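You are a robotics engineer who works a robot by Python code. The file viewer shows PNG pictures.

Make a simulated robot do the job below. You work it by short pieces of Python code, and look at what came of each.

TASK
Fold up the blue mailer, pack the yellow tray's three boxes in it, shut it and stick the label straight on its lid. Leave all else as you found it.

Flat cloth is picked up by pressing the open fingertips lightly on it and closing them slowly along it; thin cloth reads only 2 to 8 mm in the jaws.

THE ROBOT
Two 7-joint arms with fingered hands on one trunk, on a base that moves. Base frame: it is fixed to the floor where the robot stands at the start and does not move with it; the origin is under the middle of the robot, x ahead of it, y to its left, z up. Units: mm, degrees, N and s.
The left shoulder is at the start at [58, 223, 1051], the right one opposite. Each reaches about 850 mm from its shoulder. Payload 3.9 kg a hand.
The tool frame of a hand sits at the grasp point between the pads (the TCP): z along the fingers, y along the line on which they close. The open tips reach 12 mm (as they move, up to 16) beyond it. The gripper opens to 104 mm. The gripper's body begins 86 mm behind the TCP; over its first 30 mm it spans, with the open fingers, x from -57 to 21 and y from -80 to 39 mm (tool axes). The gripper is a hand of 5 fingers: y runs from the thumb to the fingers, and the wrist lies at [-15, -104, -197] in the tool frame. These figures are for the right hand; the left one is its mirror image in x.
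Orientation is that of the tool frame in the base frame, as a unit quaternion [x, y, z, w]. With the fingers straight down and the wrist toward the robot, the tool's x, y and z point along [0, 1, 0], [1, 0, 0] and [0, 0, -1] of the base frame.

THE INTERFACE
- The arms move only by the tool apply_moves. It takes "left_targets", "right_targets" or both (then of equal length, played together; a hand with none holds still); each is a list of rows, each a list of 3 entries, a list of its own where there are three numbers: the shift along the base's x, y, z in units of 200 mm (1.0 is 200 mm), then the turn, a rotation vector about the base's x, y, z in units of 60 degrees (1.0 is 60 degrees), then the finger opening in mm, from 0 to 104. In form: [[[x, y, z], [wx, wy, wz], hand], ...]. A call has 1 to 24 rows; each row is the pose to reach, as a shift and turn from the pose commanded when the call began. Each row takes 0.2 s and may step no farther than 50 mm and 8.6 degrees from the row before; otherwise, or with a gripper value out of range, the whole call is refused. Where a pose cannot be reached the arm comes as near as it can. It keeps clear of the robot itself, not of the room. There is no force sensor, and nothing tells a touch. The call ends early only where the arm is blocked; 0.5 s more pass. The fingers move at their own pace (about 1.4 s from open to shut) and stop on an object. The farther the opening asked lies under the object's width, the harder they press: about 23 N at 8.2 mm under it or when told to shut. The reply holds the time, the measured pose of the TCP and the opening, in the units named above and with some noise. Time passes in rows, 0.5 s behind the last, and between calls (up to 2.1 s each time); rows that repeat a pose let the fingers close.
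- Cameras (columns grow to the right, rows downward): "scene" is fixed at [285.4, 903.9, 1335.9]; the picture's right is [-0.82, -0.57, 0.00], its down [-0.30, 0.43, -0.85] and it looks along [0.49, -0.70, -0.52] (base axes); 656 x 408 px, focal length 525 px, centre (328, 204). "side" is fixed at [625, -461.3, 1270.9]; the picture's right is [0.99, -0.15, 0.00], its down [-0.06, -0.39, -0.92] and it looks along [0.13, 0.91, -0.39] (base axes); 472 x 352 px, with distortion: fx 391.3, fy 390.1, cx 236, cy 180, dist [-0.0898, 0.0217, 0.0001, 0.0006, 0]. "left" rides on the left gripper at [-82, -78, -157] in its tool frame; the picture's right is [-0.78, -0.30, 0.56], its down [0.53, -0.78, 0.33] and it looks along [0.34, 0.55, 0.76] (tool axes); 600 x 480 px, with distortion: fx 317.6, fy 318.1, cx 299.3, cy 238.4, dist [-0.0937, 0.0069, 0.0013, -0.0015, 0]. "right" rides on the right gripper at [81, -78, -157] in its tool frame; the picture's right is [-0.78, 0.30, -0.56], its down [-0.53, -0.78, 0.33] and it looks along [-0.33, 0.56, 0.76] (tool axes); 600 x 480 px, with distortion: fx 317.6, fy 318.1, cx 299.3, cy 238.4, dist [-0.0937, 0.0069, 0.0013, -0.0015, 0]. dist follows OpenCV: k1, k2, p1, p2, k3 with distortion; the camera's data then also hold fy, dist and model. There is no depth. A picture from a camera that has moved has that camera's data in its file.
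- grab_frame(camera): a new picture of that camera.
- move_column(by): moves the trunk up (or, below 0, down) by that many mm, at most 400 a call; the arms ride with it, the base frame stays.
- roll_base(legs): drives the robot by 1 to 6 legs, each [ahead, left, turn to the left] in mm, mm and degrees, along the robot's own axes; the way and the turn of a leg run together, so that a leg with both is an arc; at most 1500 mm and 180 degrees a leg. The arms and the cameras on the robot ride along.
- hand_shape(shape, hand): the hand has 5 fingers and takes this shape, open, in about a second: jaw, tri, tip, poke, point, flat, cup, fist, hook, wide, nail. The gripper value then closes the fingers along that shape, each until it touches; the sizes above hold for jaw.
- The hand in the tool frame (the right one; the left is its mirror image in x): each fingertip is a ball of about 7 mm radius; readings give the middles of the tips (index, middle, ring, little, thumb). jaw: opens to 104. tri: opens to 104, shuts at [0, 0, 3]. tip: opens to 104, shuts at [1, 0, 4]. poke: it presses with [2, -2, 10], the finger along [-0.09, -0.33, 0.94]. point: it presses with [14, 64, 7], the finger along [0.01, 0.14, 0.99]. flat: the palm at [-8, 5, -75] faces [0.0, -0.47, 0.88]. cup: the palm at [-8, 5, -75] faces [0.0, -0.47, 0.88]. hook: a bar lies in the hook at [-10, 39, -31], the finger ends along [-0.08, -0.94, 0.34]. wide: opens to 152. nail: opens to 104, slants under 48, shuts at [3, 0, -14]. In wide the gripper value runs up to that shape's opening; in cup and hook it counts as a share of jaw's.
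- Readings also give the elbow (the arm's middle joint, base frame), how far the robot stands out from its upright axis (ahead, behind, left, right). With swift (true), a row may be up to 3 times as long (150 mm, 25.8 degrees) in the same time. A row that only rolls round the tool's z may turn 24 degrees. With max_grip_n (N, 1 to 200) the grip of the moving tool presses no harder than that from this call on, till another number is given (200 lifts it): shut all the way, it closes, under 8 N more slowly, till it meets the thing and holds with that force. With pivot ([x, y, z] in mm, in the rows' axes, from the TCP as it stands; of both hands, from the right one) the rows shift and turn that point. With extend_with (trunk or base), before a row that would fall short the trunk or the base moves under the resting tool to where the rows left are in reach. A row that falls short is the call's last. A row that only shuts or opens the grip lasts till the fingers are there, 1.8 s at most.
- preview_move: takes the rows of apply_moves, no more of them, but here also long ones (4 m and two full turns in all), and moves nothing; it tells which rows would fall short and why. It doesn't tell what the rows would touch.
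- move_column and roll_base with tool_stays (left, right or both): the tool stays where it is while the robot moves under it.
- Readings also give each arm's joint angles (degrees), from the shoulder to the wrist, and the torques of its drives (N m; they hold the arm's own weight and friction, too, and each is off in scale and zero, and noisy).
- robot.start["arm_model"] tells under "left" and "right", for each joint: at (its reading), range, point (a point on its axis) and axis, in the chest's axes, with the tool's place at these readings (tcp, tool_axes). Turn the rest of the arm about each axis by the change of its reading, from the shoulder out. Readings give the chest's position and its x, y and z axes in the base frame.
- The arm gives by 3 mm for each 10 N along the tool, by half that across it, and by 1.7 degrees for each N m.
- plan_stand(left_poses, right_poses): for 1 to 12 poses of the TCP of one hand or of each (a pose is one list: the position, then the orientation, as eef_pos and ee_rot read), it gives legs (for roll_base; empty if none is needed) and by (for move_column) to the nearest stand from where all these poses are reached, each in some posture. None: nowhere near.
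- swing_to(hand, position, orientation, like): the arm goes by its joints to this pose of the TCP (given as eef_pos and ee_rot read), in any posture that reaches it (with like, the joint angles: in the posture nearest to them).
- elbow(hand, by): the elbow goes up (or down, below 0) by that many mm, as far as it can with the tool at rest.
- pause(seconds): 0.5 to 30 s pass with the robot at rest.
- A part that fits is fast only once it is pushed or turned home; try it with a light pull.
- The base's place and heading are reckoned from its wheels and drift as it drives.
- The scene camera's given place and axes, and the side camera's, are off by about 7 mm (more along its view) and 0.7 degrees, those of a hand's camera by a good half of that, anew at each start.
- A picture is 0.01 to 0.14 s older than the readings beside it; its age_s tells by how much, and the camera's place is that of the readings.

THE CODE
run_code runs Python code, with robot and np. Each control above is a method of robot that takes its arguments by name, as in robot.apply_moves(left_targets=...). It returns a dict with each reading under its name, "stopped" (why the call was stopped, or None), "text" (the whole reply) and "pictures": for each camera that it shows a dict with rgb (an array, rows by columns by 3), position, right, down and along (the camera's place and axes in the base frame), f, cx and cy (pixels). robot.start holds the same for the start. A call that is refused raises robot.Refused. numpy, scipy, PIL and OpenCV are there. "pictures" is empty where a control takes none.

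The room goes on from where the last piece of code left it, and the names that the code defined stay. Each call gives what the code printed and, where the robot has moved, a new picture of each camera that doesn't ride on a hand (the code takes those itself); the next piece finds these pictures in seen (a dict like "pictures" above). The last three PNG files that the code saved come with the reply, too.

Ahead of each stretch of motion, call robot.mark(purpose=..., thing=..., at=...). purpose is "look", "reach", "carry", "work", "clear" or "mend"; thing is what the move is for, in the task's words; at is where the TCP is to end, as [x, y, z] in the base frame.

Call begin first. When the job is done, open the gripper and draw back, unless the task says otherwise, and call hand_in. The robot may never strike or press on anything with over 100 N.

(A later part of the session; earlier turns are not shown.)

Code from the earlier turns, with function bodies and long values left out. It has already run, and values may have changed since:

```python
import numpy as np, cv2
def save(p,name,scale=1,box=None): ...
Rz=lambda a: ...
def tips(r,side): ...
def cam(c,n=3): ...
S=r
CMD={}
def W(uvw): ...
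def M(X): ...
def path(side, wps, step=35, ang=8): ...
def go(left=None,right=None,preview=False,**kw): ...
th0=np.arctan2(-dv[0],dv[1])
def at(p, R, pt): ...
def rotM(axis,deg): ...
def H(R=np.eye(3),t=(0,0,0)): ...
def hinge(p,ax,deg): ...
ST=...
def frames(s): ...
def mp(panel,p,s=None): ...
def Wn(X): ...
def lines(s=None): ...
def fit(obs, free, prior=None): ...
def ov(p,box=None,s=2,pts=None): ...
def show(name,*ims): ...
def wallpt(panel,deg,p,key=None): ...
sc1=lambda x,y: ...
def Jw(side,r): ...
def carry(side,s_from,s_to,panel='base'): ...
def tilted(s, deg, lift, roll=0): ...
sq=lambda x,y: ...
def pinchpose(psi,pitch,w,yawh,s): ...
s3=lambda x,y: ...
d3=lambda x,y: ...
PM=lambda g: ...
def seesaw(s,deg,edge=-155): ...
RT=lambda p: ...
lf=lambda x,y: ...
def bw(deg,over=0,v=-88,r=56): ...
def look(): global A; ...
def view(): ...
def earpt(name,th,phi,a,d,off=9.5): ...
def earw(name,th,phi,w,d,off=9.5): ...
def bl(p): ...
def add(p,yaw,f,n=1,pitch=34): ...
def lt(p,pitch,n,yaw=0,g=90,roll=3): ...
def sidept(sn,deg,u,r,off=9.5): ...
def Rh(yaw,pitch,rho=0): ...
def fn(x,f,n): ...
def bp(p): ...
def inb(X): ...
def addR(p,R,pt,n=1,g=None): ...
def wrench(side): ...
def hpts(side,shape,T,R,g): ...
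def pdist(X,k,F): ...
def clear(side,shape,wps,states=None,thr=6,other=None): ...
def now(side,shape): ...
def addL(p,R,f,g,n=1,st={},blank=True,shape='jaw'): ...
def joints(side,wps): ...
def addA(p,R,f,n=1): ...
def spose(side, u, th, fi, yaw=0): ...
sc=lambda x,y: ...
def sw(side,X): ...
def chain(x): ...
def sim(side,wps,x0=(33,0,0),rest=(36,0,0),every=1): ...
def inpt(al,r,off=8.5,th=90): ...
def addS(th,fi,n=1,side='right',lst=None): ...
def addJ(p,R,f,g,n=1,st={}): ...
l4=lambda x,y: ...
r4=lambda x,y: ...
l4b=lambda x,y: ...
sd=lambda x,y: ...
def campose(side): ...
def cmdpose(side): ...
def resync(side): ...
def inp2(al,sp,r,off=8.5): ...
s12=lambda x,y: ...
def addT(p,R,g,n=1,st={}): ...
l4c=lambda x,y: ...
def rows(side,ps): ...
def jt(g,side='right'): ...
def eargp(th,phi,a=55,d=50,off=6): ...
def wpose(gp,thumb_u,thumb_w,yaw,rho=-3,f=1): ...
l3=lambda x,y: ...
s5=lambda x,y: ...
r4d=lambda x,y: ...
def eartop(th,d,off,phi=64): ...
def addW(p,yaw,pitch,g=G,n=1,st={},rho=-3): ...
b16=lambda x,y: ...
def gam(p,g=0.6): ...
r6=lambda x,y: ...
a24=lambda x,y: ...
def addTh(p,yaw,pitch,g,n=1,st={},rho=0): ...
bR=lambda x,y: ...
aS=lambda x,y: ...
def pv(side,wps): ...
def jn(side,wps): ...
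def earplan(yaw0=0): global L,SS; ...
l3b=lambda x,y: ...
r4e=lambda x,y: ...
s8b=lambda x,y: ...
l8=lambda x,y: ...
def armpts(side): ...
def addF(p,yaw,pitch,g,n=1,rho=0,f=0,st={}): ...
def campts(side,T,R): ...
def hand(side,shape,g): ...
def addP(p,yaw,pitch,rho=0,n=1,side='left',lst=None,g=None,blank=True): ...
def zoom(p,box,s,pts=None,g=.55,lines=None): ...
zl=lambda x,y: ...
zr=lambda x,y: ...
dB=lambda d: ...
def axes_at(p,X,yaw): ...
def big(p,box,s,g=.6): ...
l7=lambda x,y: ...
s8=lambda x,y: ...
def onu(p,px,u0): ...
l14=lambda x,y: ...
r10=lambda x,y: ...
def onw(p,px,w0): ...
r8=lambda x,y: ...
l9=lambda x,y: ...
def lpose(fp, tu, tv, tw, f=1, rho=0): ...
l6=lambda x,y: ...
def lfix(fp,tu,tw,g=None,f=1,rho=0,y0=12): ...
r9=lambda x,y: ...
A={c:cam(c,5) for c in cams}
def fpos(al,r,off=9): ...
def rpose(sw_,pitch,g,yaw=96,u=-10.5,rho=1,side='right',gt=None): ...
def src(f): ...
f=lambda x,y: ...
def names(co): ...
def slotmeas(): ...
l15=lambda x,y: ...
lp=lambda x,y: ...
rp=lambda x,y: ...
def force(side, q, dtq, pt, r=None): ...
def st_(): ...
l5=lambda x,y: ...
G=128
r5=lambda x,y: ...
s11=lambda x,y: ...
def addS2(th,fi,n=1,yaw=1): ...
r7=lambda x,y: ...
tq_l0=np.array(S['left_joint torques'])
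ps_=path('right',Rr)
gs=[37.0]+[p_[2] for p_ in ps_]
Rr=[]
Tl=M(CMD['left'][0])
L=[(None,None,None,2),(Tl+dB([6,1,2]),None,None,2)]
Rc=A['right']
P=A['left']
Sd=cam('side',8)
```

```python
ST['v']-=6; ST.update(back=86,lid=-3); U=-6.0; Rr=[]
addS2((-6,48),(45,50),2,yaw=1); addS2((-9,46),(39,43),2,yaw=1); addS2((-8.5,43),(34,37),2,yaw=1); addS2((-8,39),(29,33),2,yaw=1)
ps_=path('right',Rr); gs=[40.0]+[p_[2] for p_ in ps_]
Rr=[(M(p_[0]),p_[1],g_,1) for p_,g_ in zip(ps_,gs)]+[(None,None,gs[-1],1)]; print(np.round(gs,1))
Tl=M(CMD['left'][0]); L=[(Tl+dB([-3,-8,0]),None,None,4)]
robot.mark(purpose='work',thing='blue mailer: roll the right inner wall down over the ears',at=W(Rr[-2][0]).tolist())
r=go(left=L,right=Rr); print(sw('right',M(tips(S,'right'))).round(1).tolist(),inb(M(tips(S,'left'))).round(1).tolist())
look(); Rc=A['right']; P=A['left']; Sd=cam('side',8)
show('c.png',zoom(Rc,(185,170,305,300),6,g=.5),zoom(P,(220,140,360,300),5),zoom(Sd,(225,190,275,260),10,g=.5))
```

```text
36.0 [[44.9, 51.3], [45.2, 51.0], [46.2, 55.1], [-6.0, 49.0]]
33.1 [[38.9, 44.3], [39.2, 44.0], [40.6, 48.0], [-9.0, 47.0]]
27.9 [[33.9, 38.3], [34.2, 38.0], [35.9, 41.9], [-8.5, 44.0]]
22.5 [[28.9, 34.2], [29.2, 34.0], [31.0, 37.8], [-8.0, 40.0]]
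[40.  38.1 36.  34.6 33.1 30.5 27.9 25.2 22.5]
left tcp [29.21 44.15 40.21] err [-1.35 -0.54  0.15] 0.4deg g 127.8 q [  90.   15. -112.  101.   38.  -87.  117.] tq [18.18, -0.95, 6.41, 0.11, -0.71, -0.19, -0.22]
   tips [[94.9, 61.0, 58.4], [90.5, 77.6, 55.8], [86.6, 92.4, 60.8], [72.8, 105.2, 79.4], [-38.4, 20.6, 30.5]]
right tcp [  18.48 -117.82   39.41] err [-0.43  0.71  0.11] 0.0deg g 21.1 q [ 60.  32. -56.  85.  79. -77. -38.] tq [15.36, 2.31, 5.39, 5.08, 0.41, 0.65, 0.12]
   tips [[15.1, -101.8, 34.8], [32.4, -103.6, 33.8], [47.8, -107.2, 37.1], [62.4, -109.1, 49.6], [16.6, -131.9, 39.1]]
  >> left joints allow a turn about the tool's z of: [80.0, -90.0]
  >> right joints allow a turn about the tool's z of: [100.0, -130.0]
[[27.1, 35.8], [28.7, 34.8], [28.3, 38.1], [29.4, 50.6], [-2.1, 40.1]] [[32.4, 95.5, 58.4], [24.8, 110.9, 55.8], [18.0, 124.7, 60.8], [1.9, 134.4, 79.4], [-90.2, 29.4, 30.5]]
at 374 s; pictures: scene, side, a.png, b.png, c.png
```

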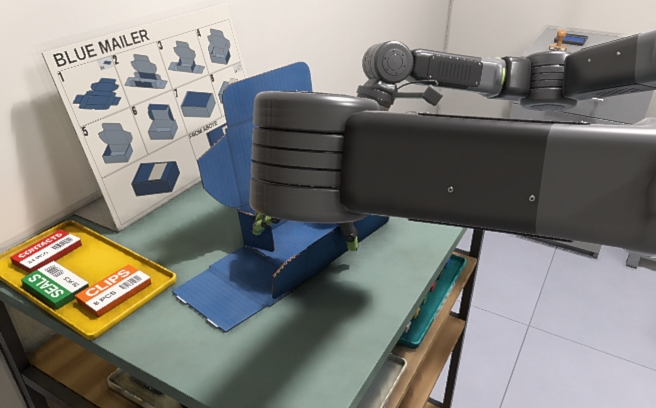

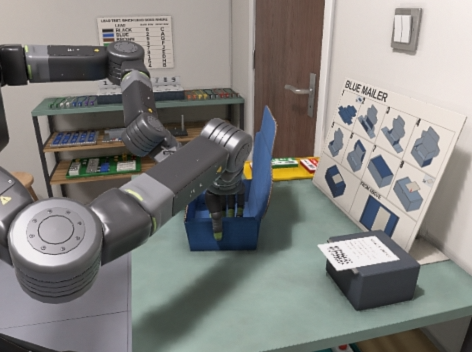

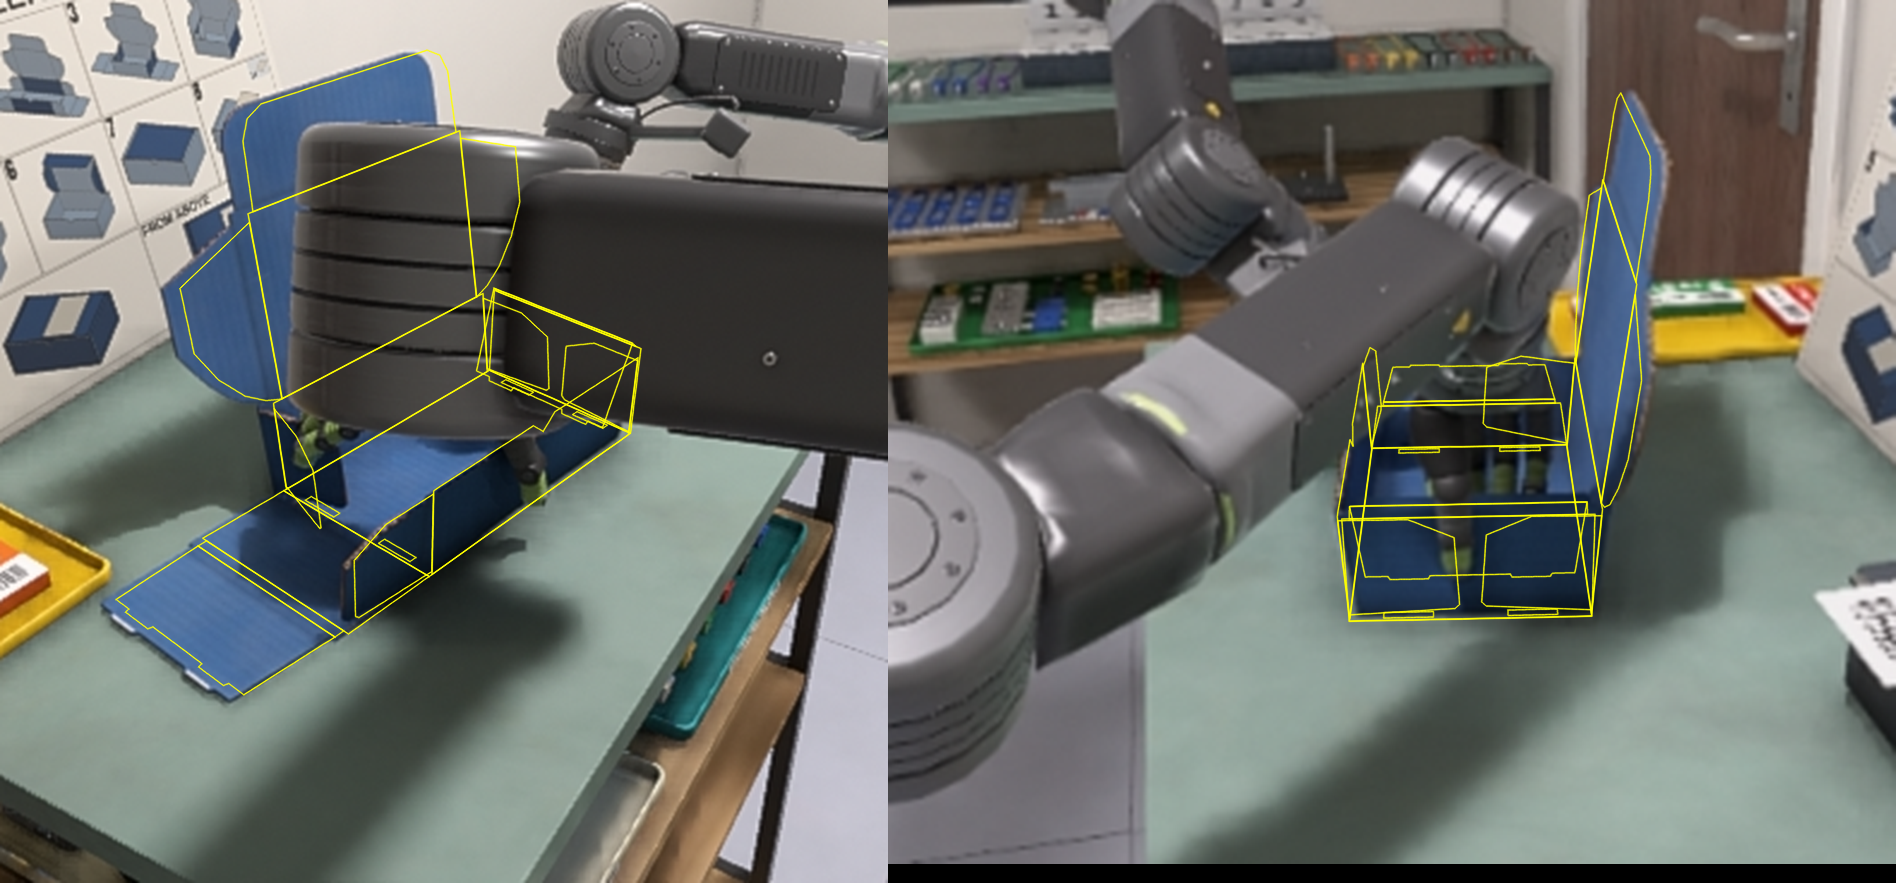

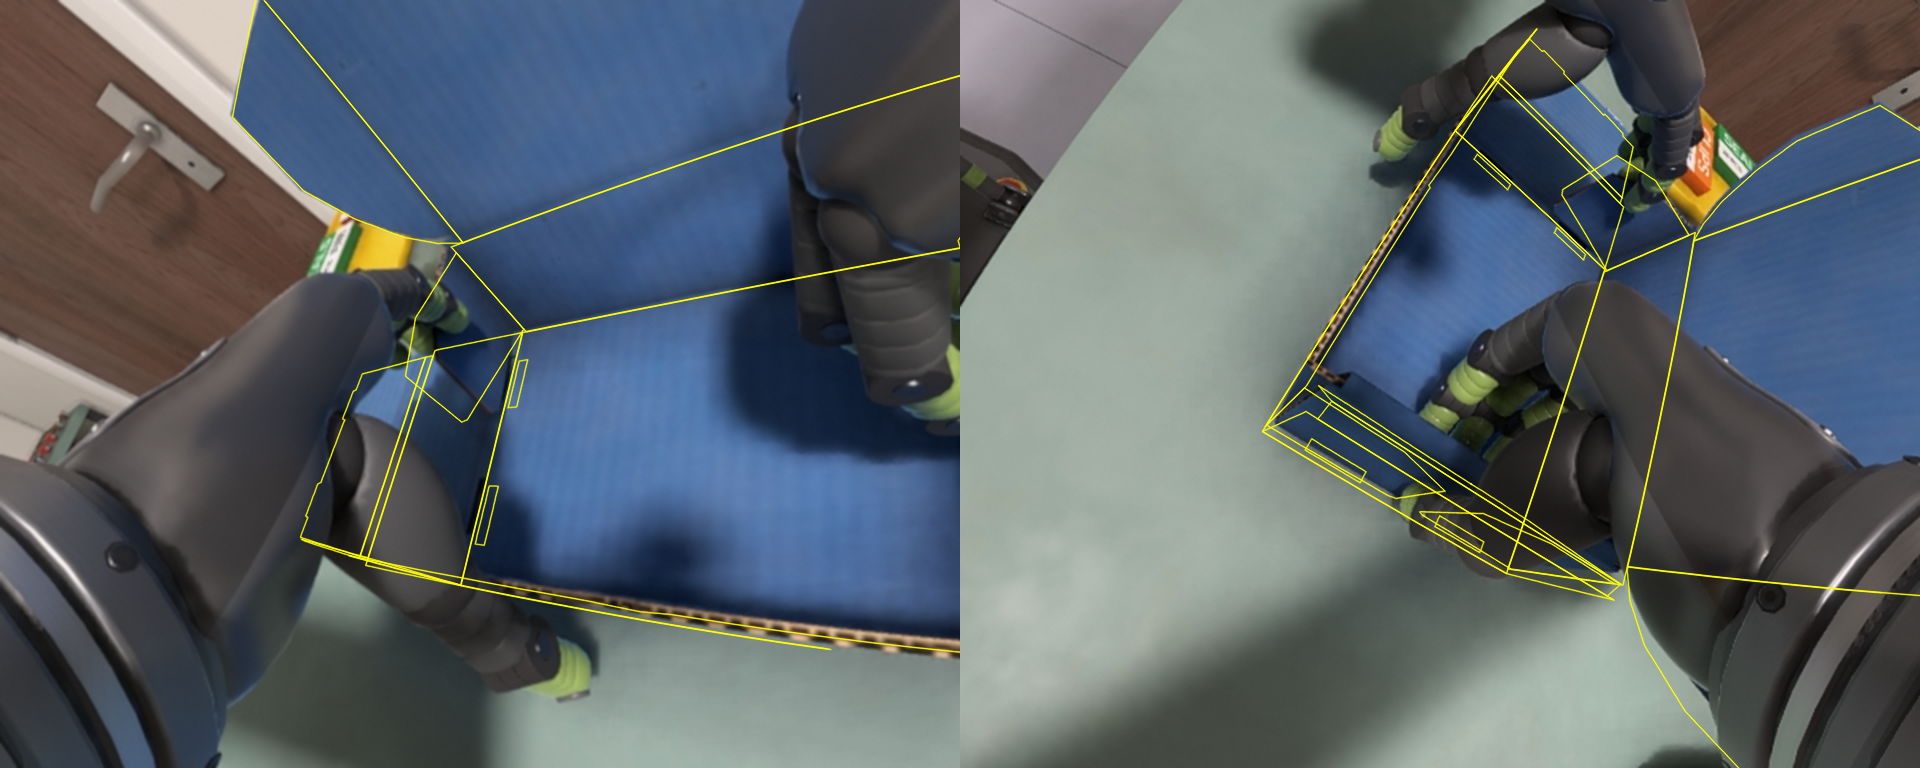

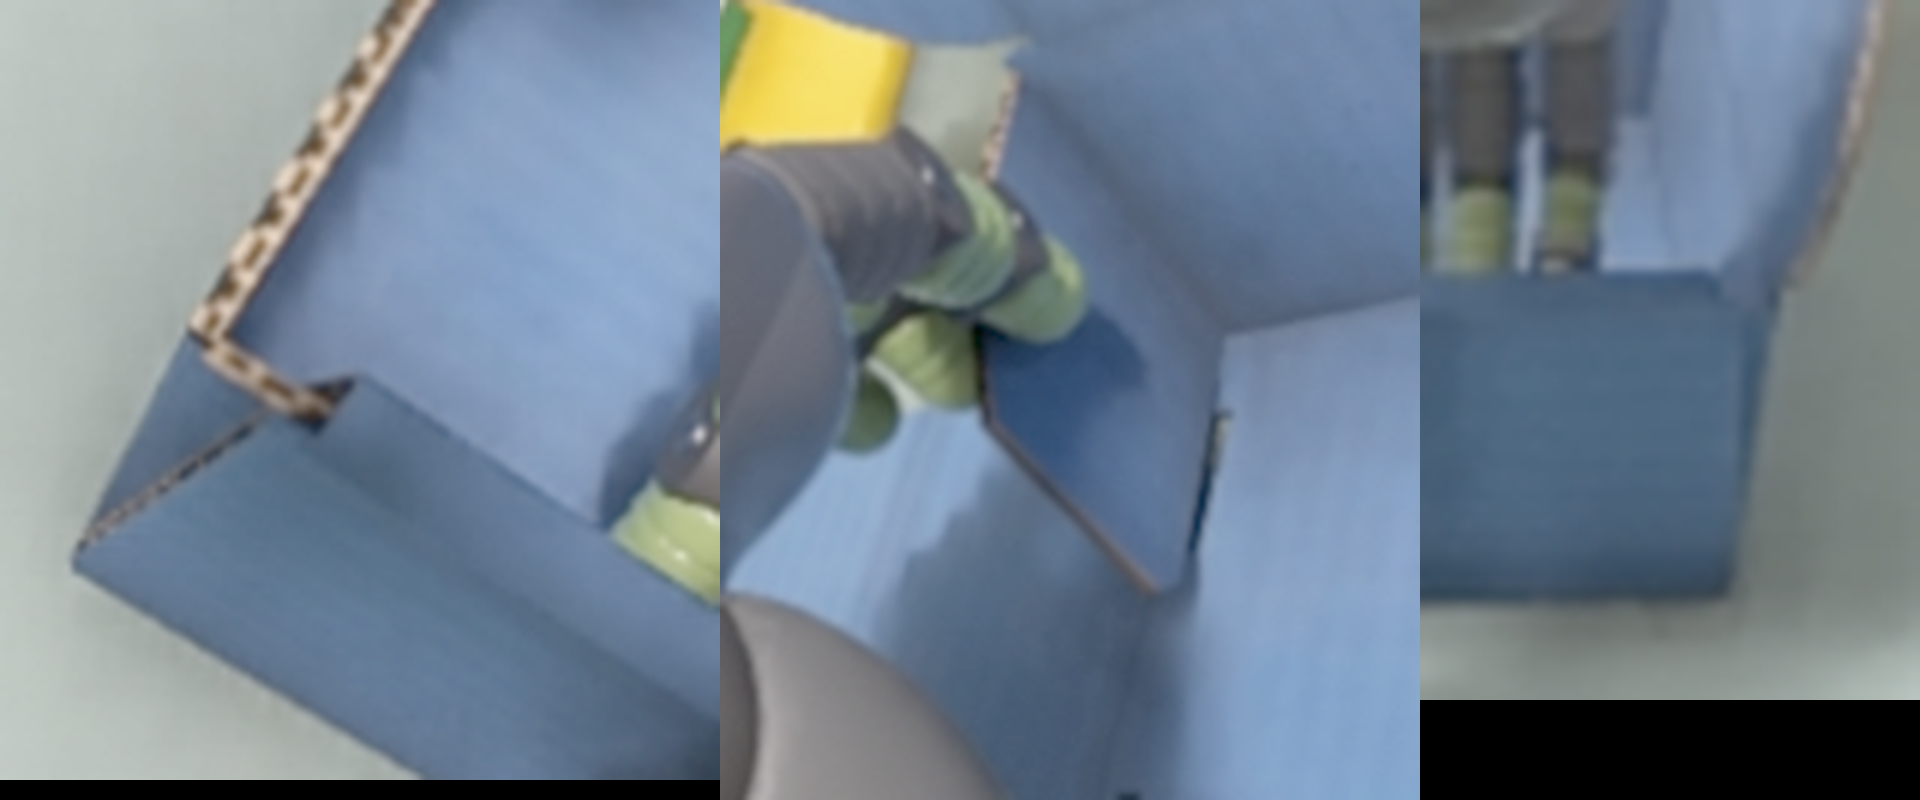

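```python
ST['v']+=6; ST.update(front=84,back=84,lid=-2,outR=90,spR=50,inR=117,earLB=68)
Tl=M(CMD['left'][0]); Tr=M(CMD['right'][0]); Rq=CMD['right'][1]
dyaw=11; sh=np.array([-10,-4,0.])
Rr=[(None,None,None,2),(Tr+sh,Rz(np.radians(dyaw+2))@Rq,None,5)]
c_=np.array([ST['u'],ST['v'],0])-Tr*[1,1,0]; c_=Tr*[1,1,0]+sh+Rz(np.radians(dyaw))@c_
up=(Tl+dB([-3,2,46]),None,None,2)
ST.update(u=c_[0],v=c_[1],yaw=ST['yaw']+dyaw); yB=ST['yaw']; print(ST)
h=lfix(eartop(84,25,15,68),-90,60,y0=6)
L=[up,(h[0]+dB([-8,0,20]),h[1],G,5)]
robot.mark(purpose='mend',thing='blue mailer: draw it clear of the tray',at=W(Rr[-1][0]).tolist())
r=go(left=L,right=Rr); print(sw('right',M(tips(S,'right'))).round(1).tolist(),inb(M(tips(S,'left'))).round(1).tolist())
look(); save(A['left'],'l.png',5,(200,100,440,320))
```

```text
{'u': np.float64(14.901388326129727), 'v': np.float64(-21.13569642377186), 'w': 0, 'yaw': -0.4779995499762464, 'tilt': 0, 'roll': 0, 'front': 84, 'back': 84, 'lid': -2, 'tuck': 0, 'earLF': 3.323012404194699, 'earRF': 90, 'earLB': 68, 'earRB': 90, 'outL': 0, 'outR': 90, 'spL': 0, 'spR': 50, 'inL': 0, 'inR': 117, 'dustL': 0, 'dustR': 0}
yaw 4.0 pitch 8.3 [[54.2, 97.3, 80.3], [53.4, 114.8, 79.1], [52.3, 130.5, 82.6], [-86.6, 94.3, 60.4]]
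left tcp [-7.83 78.13 87.31] err [-0.78  0.29  0.35] 0.6deg g 127.9 q [  98.   30. -111.  119.   39.  -79.  106.] tq [16.42, -0.71, 6.92, -0.36, -0.69, -0.11, -0.17]
   tips [[60.9, 77.4, 102.1], [60.8, 94.5, 99.3], [61.2, 109.9, 104.3], [52.0, 125.9, 123.3], [-78.5, 73.2, 81.7]]
right tcp [   8.61 -121.7    39.11] err [-0.3   0.84 -0.19] 0.2deg g 17.0 q [ 60.  32. -56.  83.  84. -82. -51.] tq [15.64, 3.66, 5.97, 3.94, 0.35, 0.34, 0.1]
   tips [[2.0, -104.7, 32.9], [18.9, -104.8, 32.7], [34.8, -104.8, 36.8], [49.2, -104.4, 48.9], [10.3, -139.6, 37.4]]
  >> left joints allow a turn about the tool's z of: [60.0, -90.0]
  >> right joints allow a turn about the tool's z of: [130.0, -130.0]
[[23.3, 33.9], [23.3, 33.7], [23.5, 37.8], [24.0, 49.9], [-11.5, 38.4]] [[45.2, 98.9, 102.1], [44.9, 116.0, 99.3], [45.2, 131.4, 104.3], [35.9, 147.3, 123.3], [-94.2, 93.6, 81.7]]
at 376 s; pictures: scene, side, a.png, b.png, l.png
```

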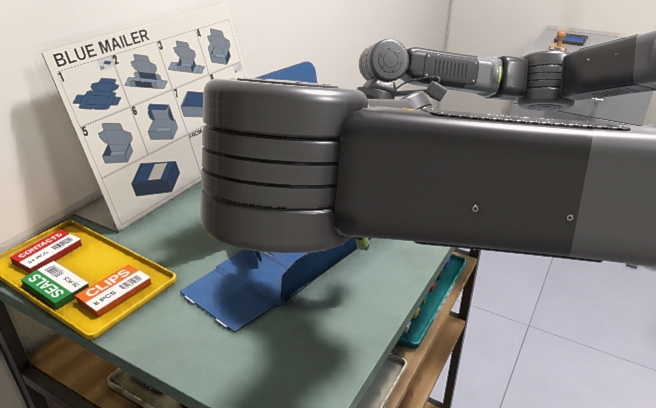

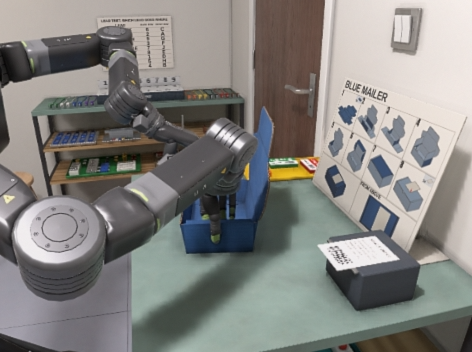

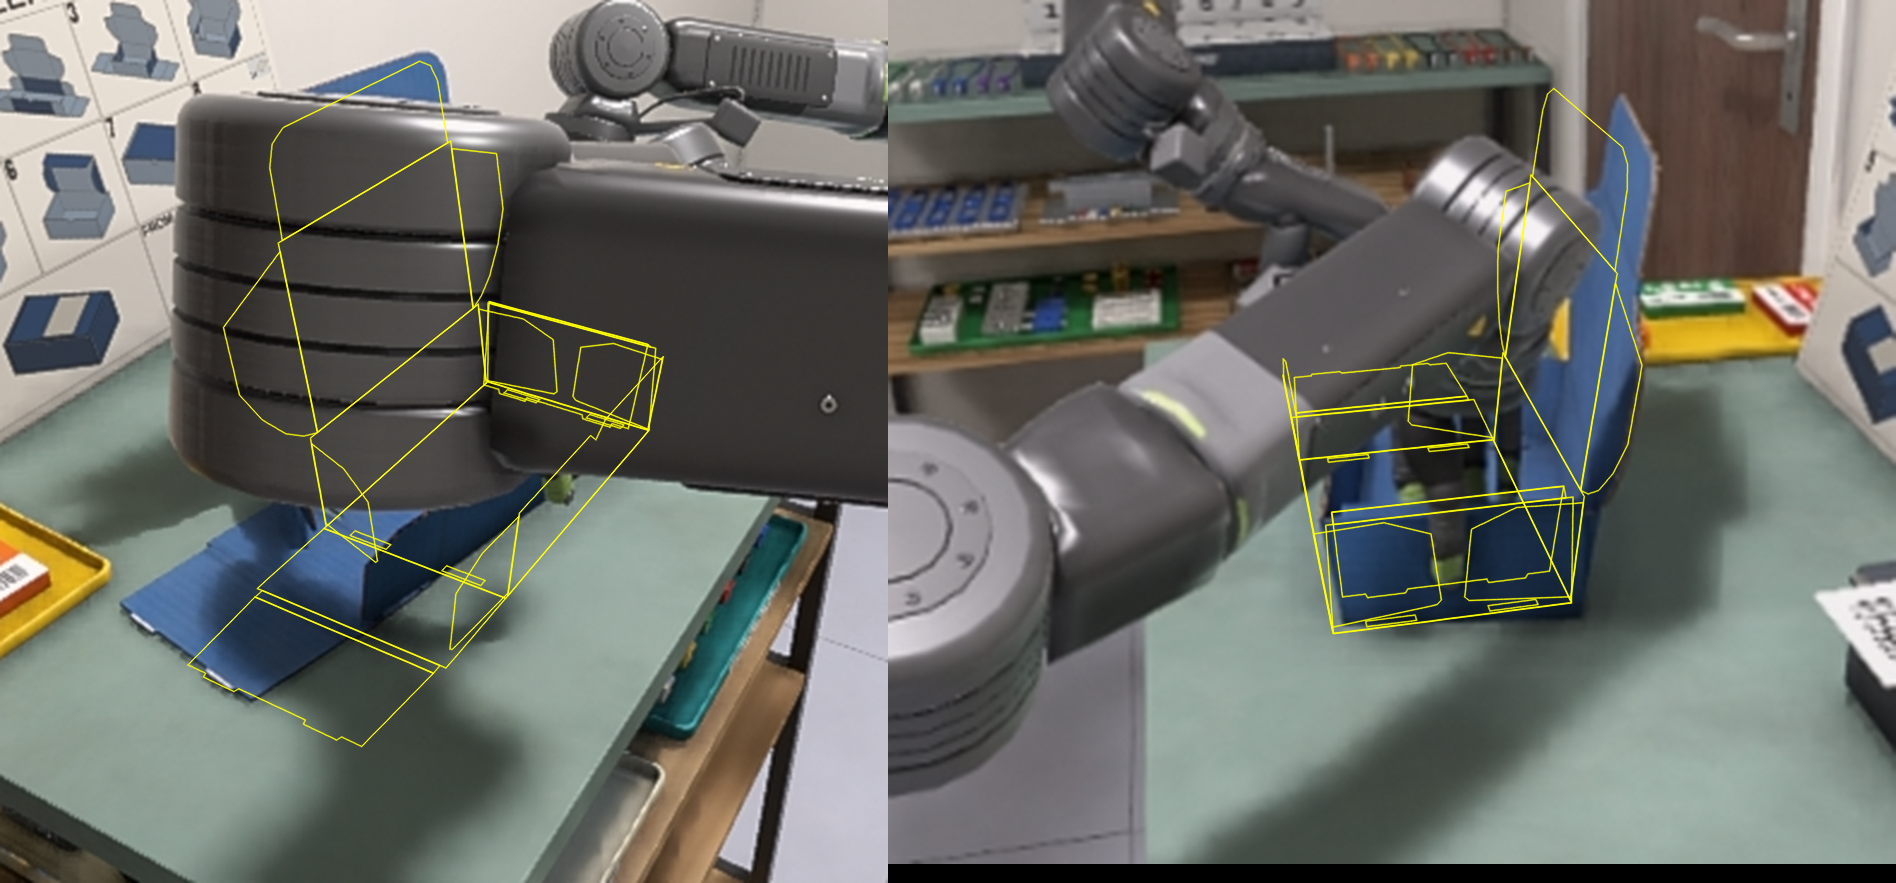

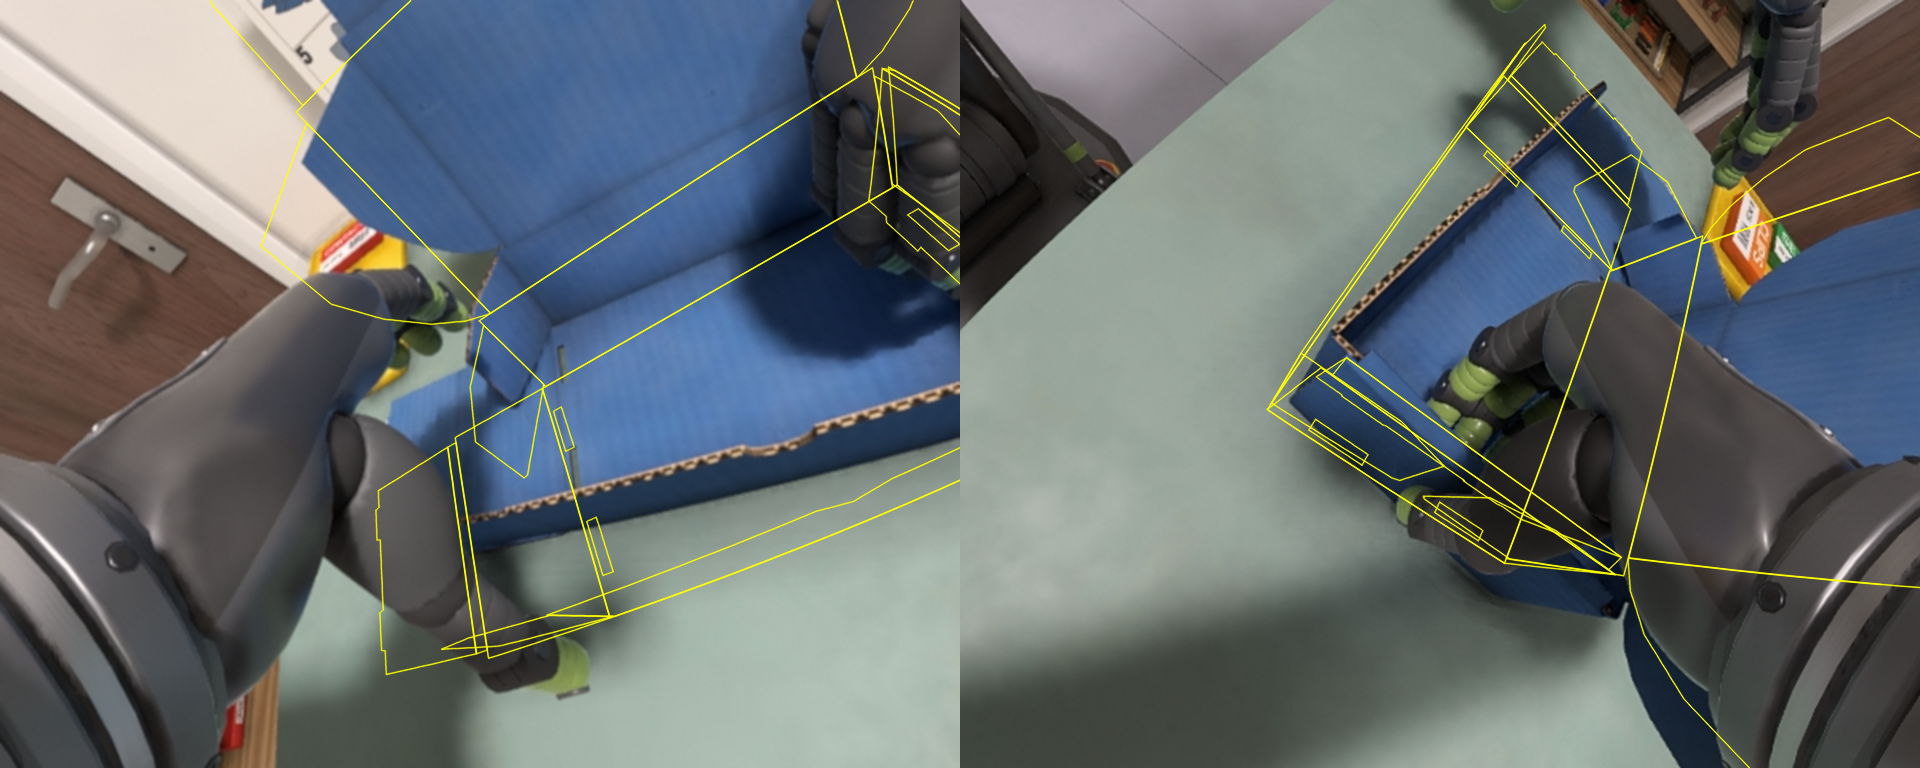

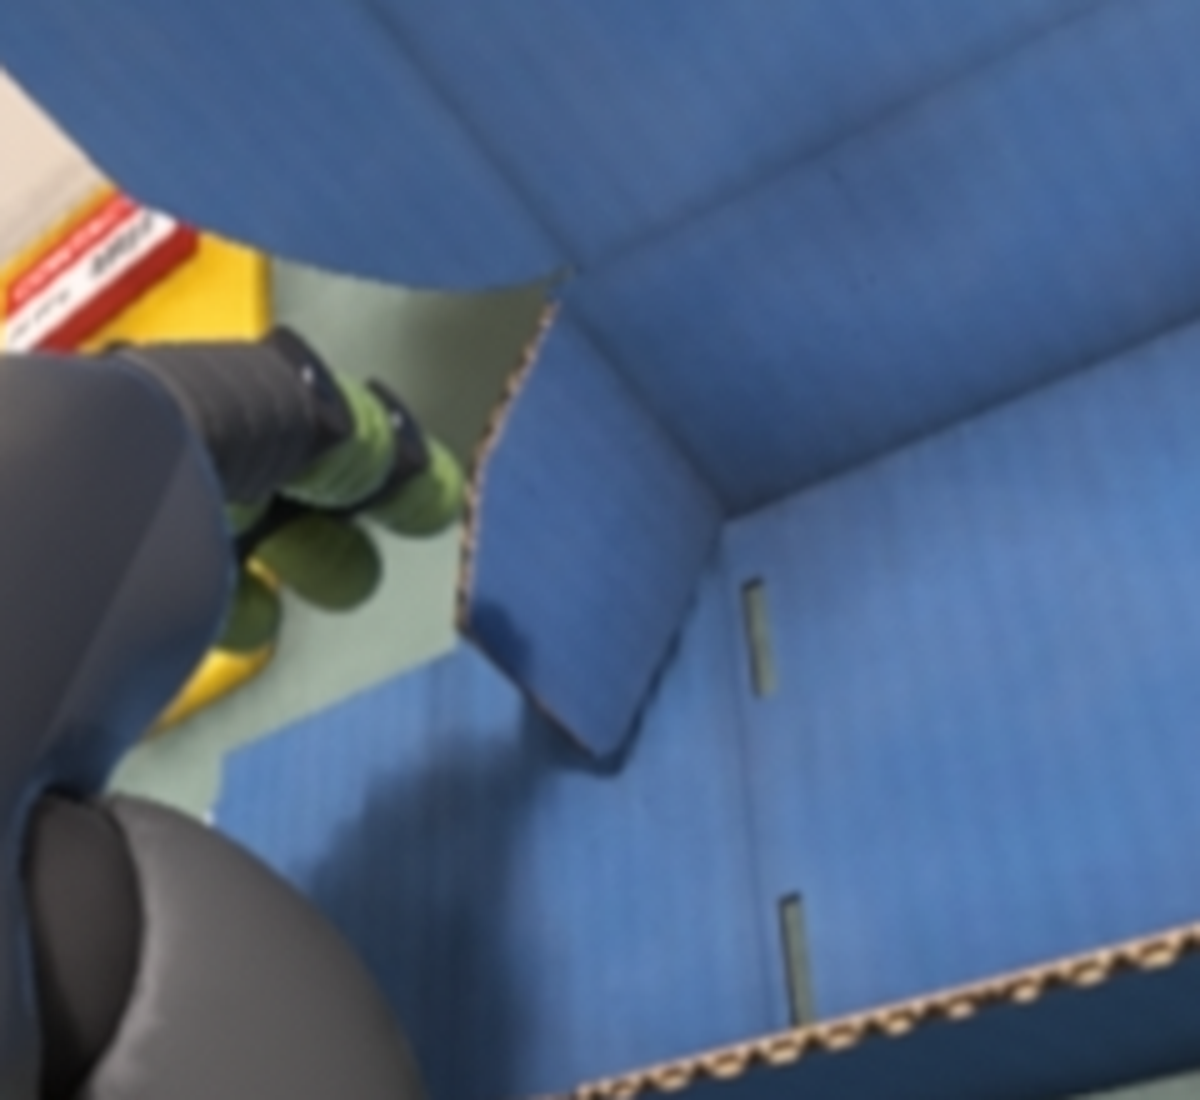

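```python
P=A['left']; Sc=A['scene']; Sd=A['side']; Rc=A['right']; ST.update(u=38,v=-27,yaw=-11)
obs=[(P,l5(560,300),'earLB',(131.5,104.5,-1)),(P,l5(478,465),'earLB',(129.5,142.5,-1)),(P,l5(462,628),'earLB',(116.5,166.7,-1)),(P,l5(607,758),'earLB',(73,166.7,-1)),
(P,l5(725,520),'base',(67,106)),(P,l5(752,580),'base',(49,102)),(P,l5(765,695),'base',(21,102)),(P,l5(791,897),'base',(-21,102)),(P,l5(575,268),'back',(135.5,97)),(P,l5(225,752),'inL',(60,248)),(P,b16(745,449),'front',(-134,11,-1)),(P,b16(303,162),'dustL',(236,155.3)),
(Rc,bR(1291,398),'outR',(-68,-107,-2)),(Rc,bR(1335,330),'front',(-134,-104.5,-1)),(Sc,a24(120,607),'inL',(60,248)),(Sc,a24(252,698),'inL',(-60,248)),(Sd,aS(1341,623),'outR',(-68,-107,-2)),(Sd,aS(1581,617),'outR',(68,-107,-2))]
fit(obs,['u','v','yaw','front','back','earLB','lid']); yB=ST['yaw']
print(sw('right',M(tips(S,'right'))).round(1).tolist(),inb(M(tips(S,'right')))[:,0])
Tc,Rq=CMD['right']; pm=np.array([3,0,3.]); p_=M(Tc+Rq@pm); ang=np.degrees(np.arctan2(*(Rz(th0).T@Rq[:,0])[[1,0]]))-90; print('hand yaw',ang-yB)
R=Rz(np.radians(95.5-(ang%360-yB)))@Rq; sh=dB([0,-18,0]); Rr=[(at(p_+sh,R,pm),R,None,4)]
ST['u']+=sh[0]; ST['v']+=sh[1]; e0=ST['earLB']; b0=ST['back']
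h=lfix(eartop(b0,25,15,e0),-90,60,y0=6)
L=[(h[0]+dB([-8,0,18]),h[1],G,4)]
robot.mark(purpose='mend',thing='blue mailer: draw it clear of the tray',at=W(Rr[-1][0]).tolist())
r=go(left=L,right=Rr); print(sw('right',M(tips(S,'right'))).round(1).tolist(),inb(M(tips(S,'left'))).round(1).tolist())
look(); save(A['left'],'l.png',5,(200,100,440,320))
```

```text
{'u': 38.8, 'v': -25.3, 'yaw': -11.1, 'front': 84.0, 'back': 83.0, 'earLB': 65.2, 'lid': -0.7} res [[-1.0, 0.4], [0.1, 0.9], [1.0, -0.7], [-0.9, -0.9], [-0.0, -0.5], [-0.4, -0.1], [-0.3, 0.1], [-1.0, -0.5], [1.2, -0.1], [0.7, 1.1], [-0.9, 0.7], [-0.2, -0.2], [-1.8, 0.8], [0.3, 0.2], [0.9, -1.2], [0.1, 0.7], [-0.3, 0.1], [0.6, 0.1]]
[[21.9, 33.9], [25.1, 33.7], [28.2, 37.8], [31.3, 49.9], [-10.7, 38.4]] [-20.77  -4.15  11.45  25.48  -5.96]
hand yaw -256.359833699418
yaw 4.0 pitch 8.3 [[56.1, 98.4, 80.5], [55.3, 115.9, 79.3], [54.2, 131.6, 82.8], [-84.7, 95.4, 60.7]]
left tcp [32.17 59.96 86.91] err [-2.    0.85  1.73] 0.5deg g 127.9 q [  98.   29. -112.  110.   40.  -64.   93.] tq [17.22, 0.24, 7.17, -0.19, -0.76, 0.01, -0.16]
   tips [[99.5, 46.2, 101.4], [102.7, 63.0, 98.7], [106.0, 78.1, 103.6], [100.1, 95.5, 122.7], [-38.2, 68.5, 81.5]]
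right tcp [   6.77 -140.91   38.31] err [ 1.29 -0.29 -0.99] 0.1deg g 17.7 q [ 58.  36. -55.  87.  82. -79. -44.] tq [15.48, 2.86, 5.75, 4.11, 0.27, 0.58, 0.2]
   tips [[2.6, -123.2, 32.1], [19.3, -125.7, 31.9], [35.1, -127.8, 36.0], [49.4, -129.5, 48.1], [5.9, -158.9, 36.6]]
  >> left joints allow a turn about the tool's z of: [50.0, -110.0]
  >> right joints allow a turn about the tool's z of: [120.0, -130.0]
[[21.9, 33.1], [22.7, 32.9], [23.6, 37.0], [24.8, 49.1], [-12.5, 37.6]] [[45.8, 99.8, 101.4], [45.7, 117.0, 98.7], [46.0, 132.4, 103.6], [36.9, 148.3, 122.7], [-93.6, 95.1, 81.5]]
at 377 s; pictures: scene, side, a.png, b.png, l.png
```

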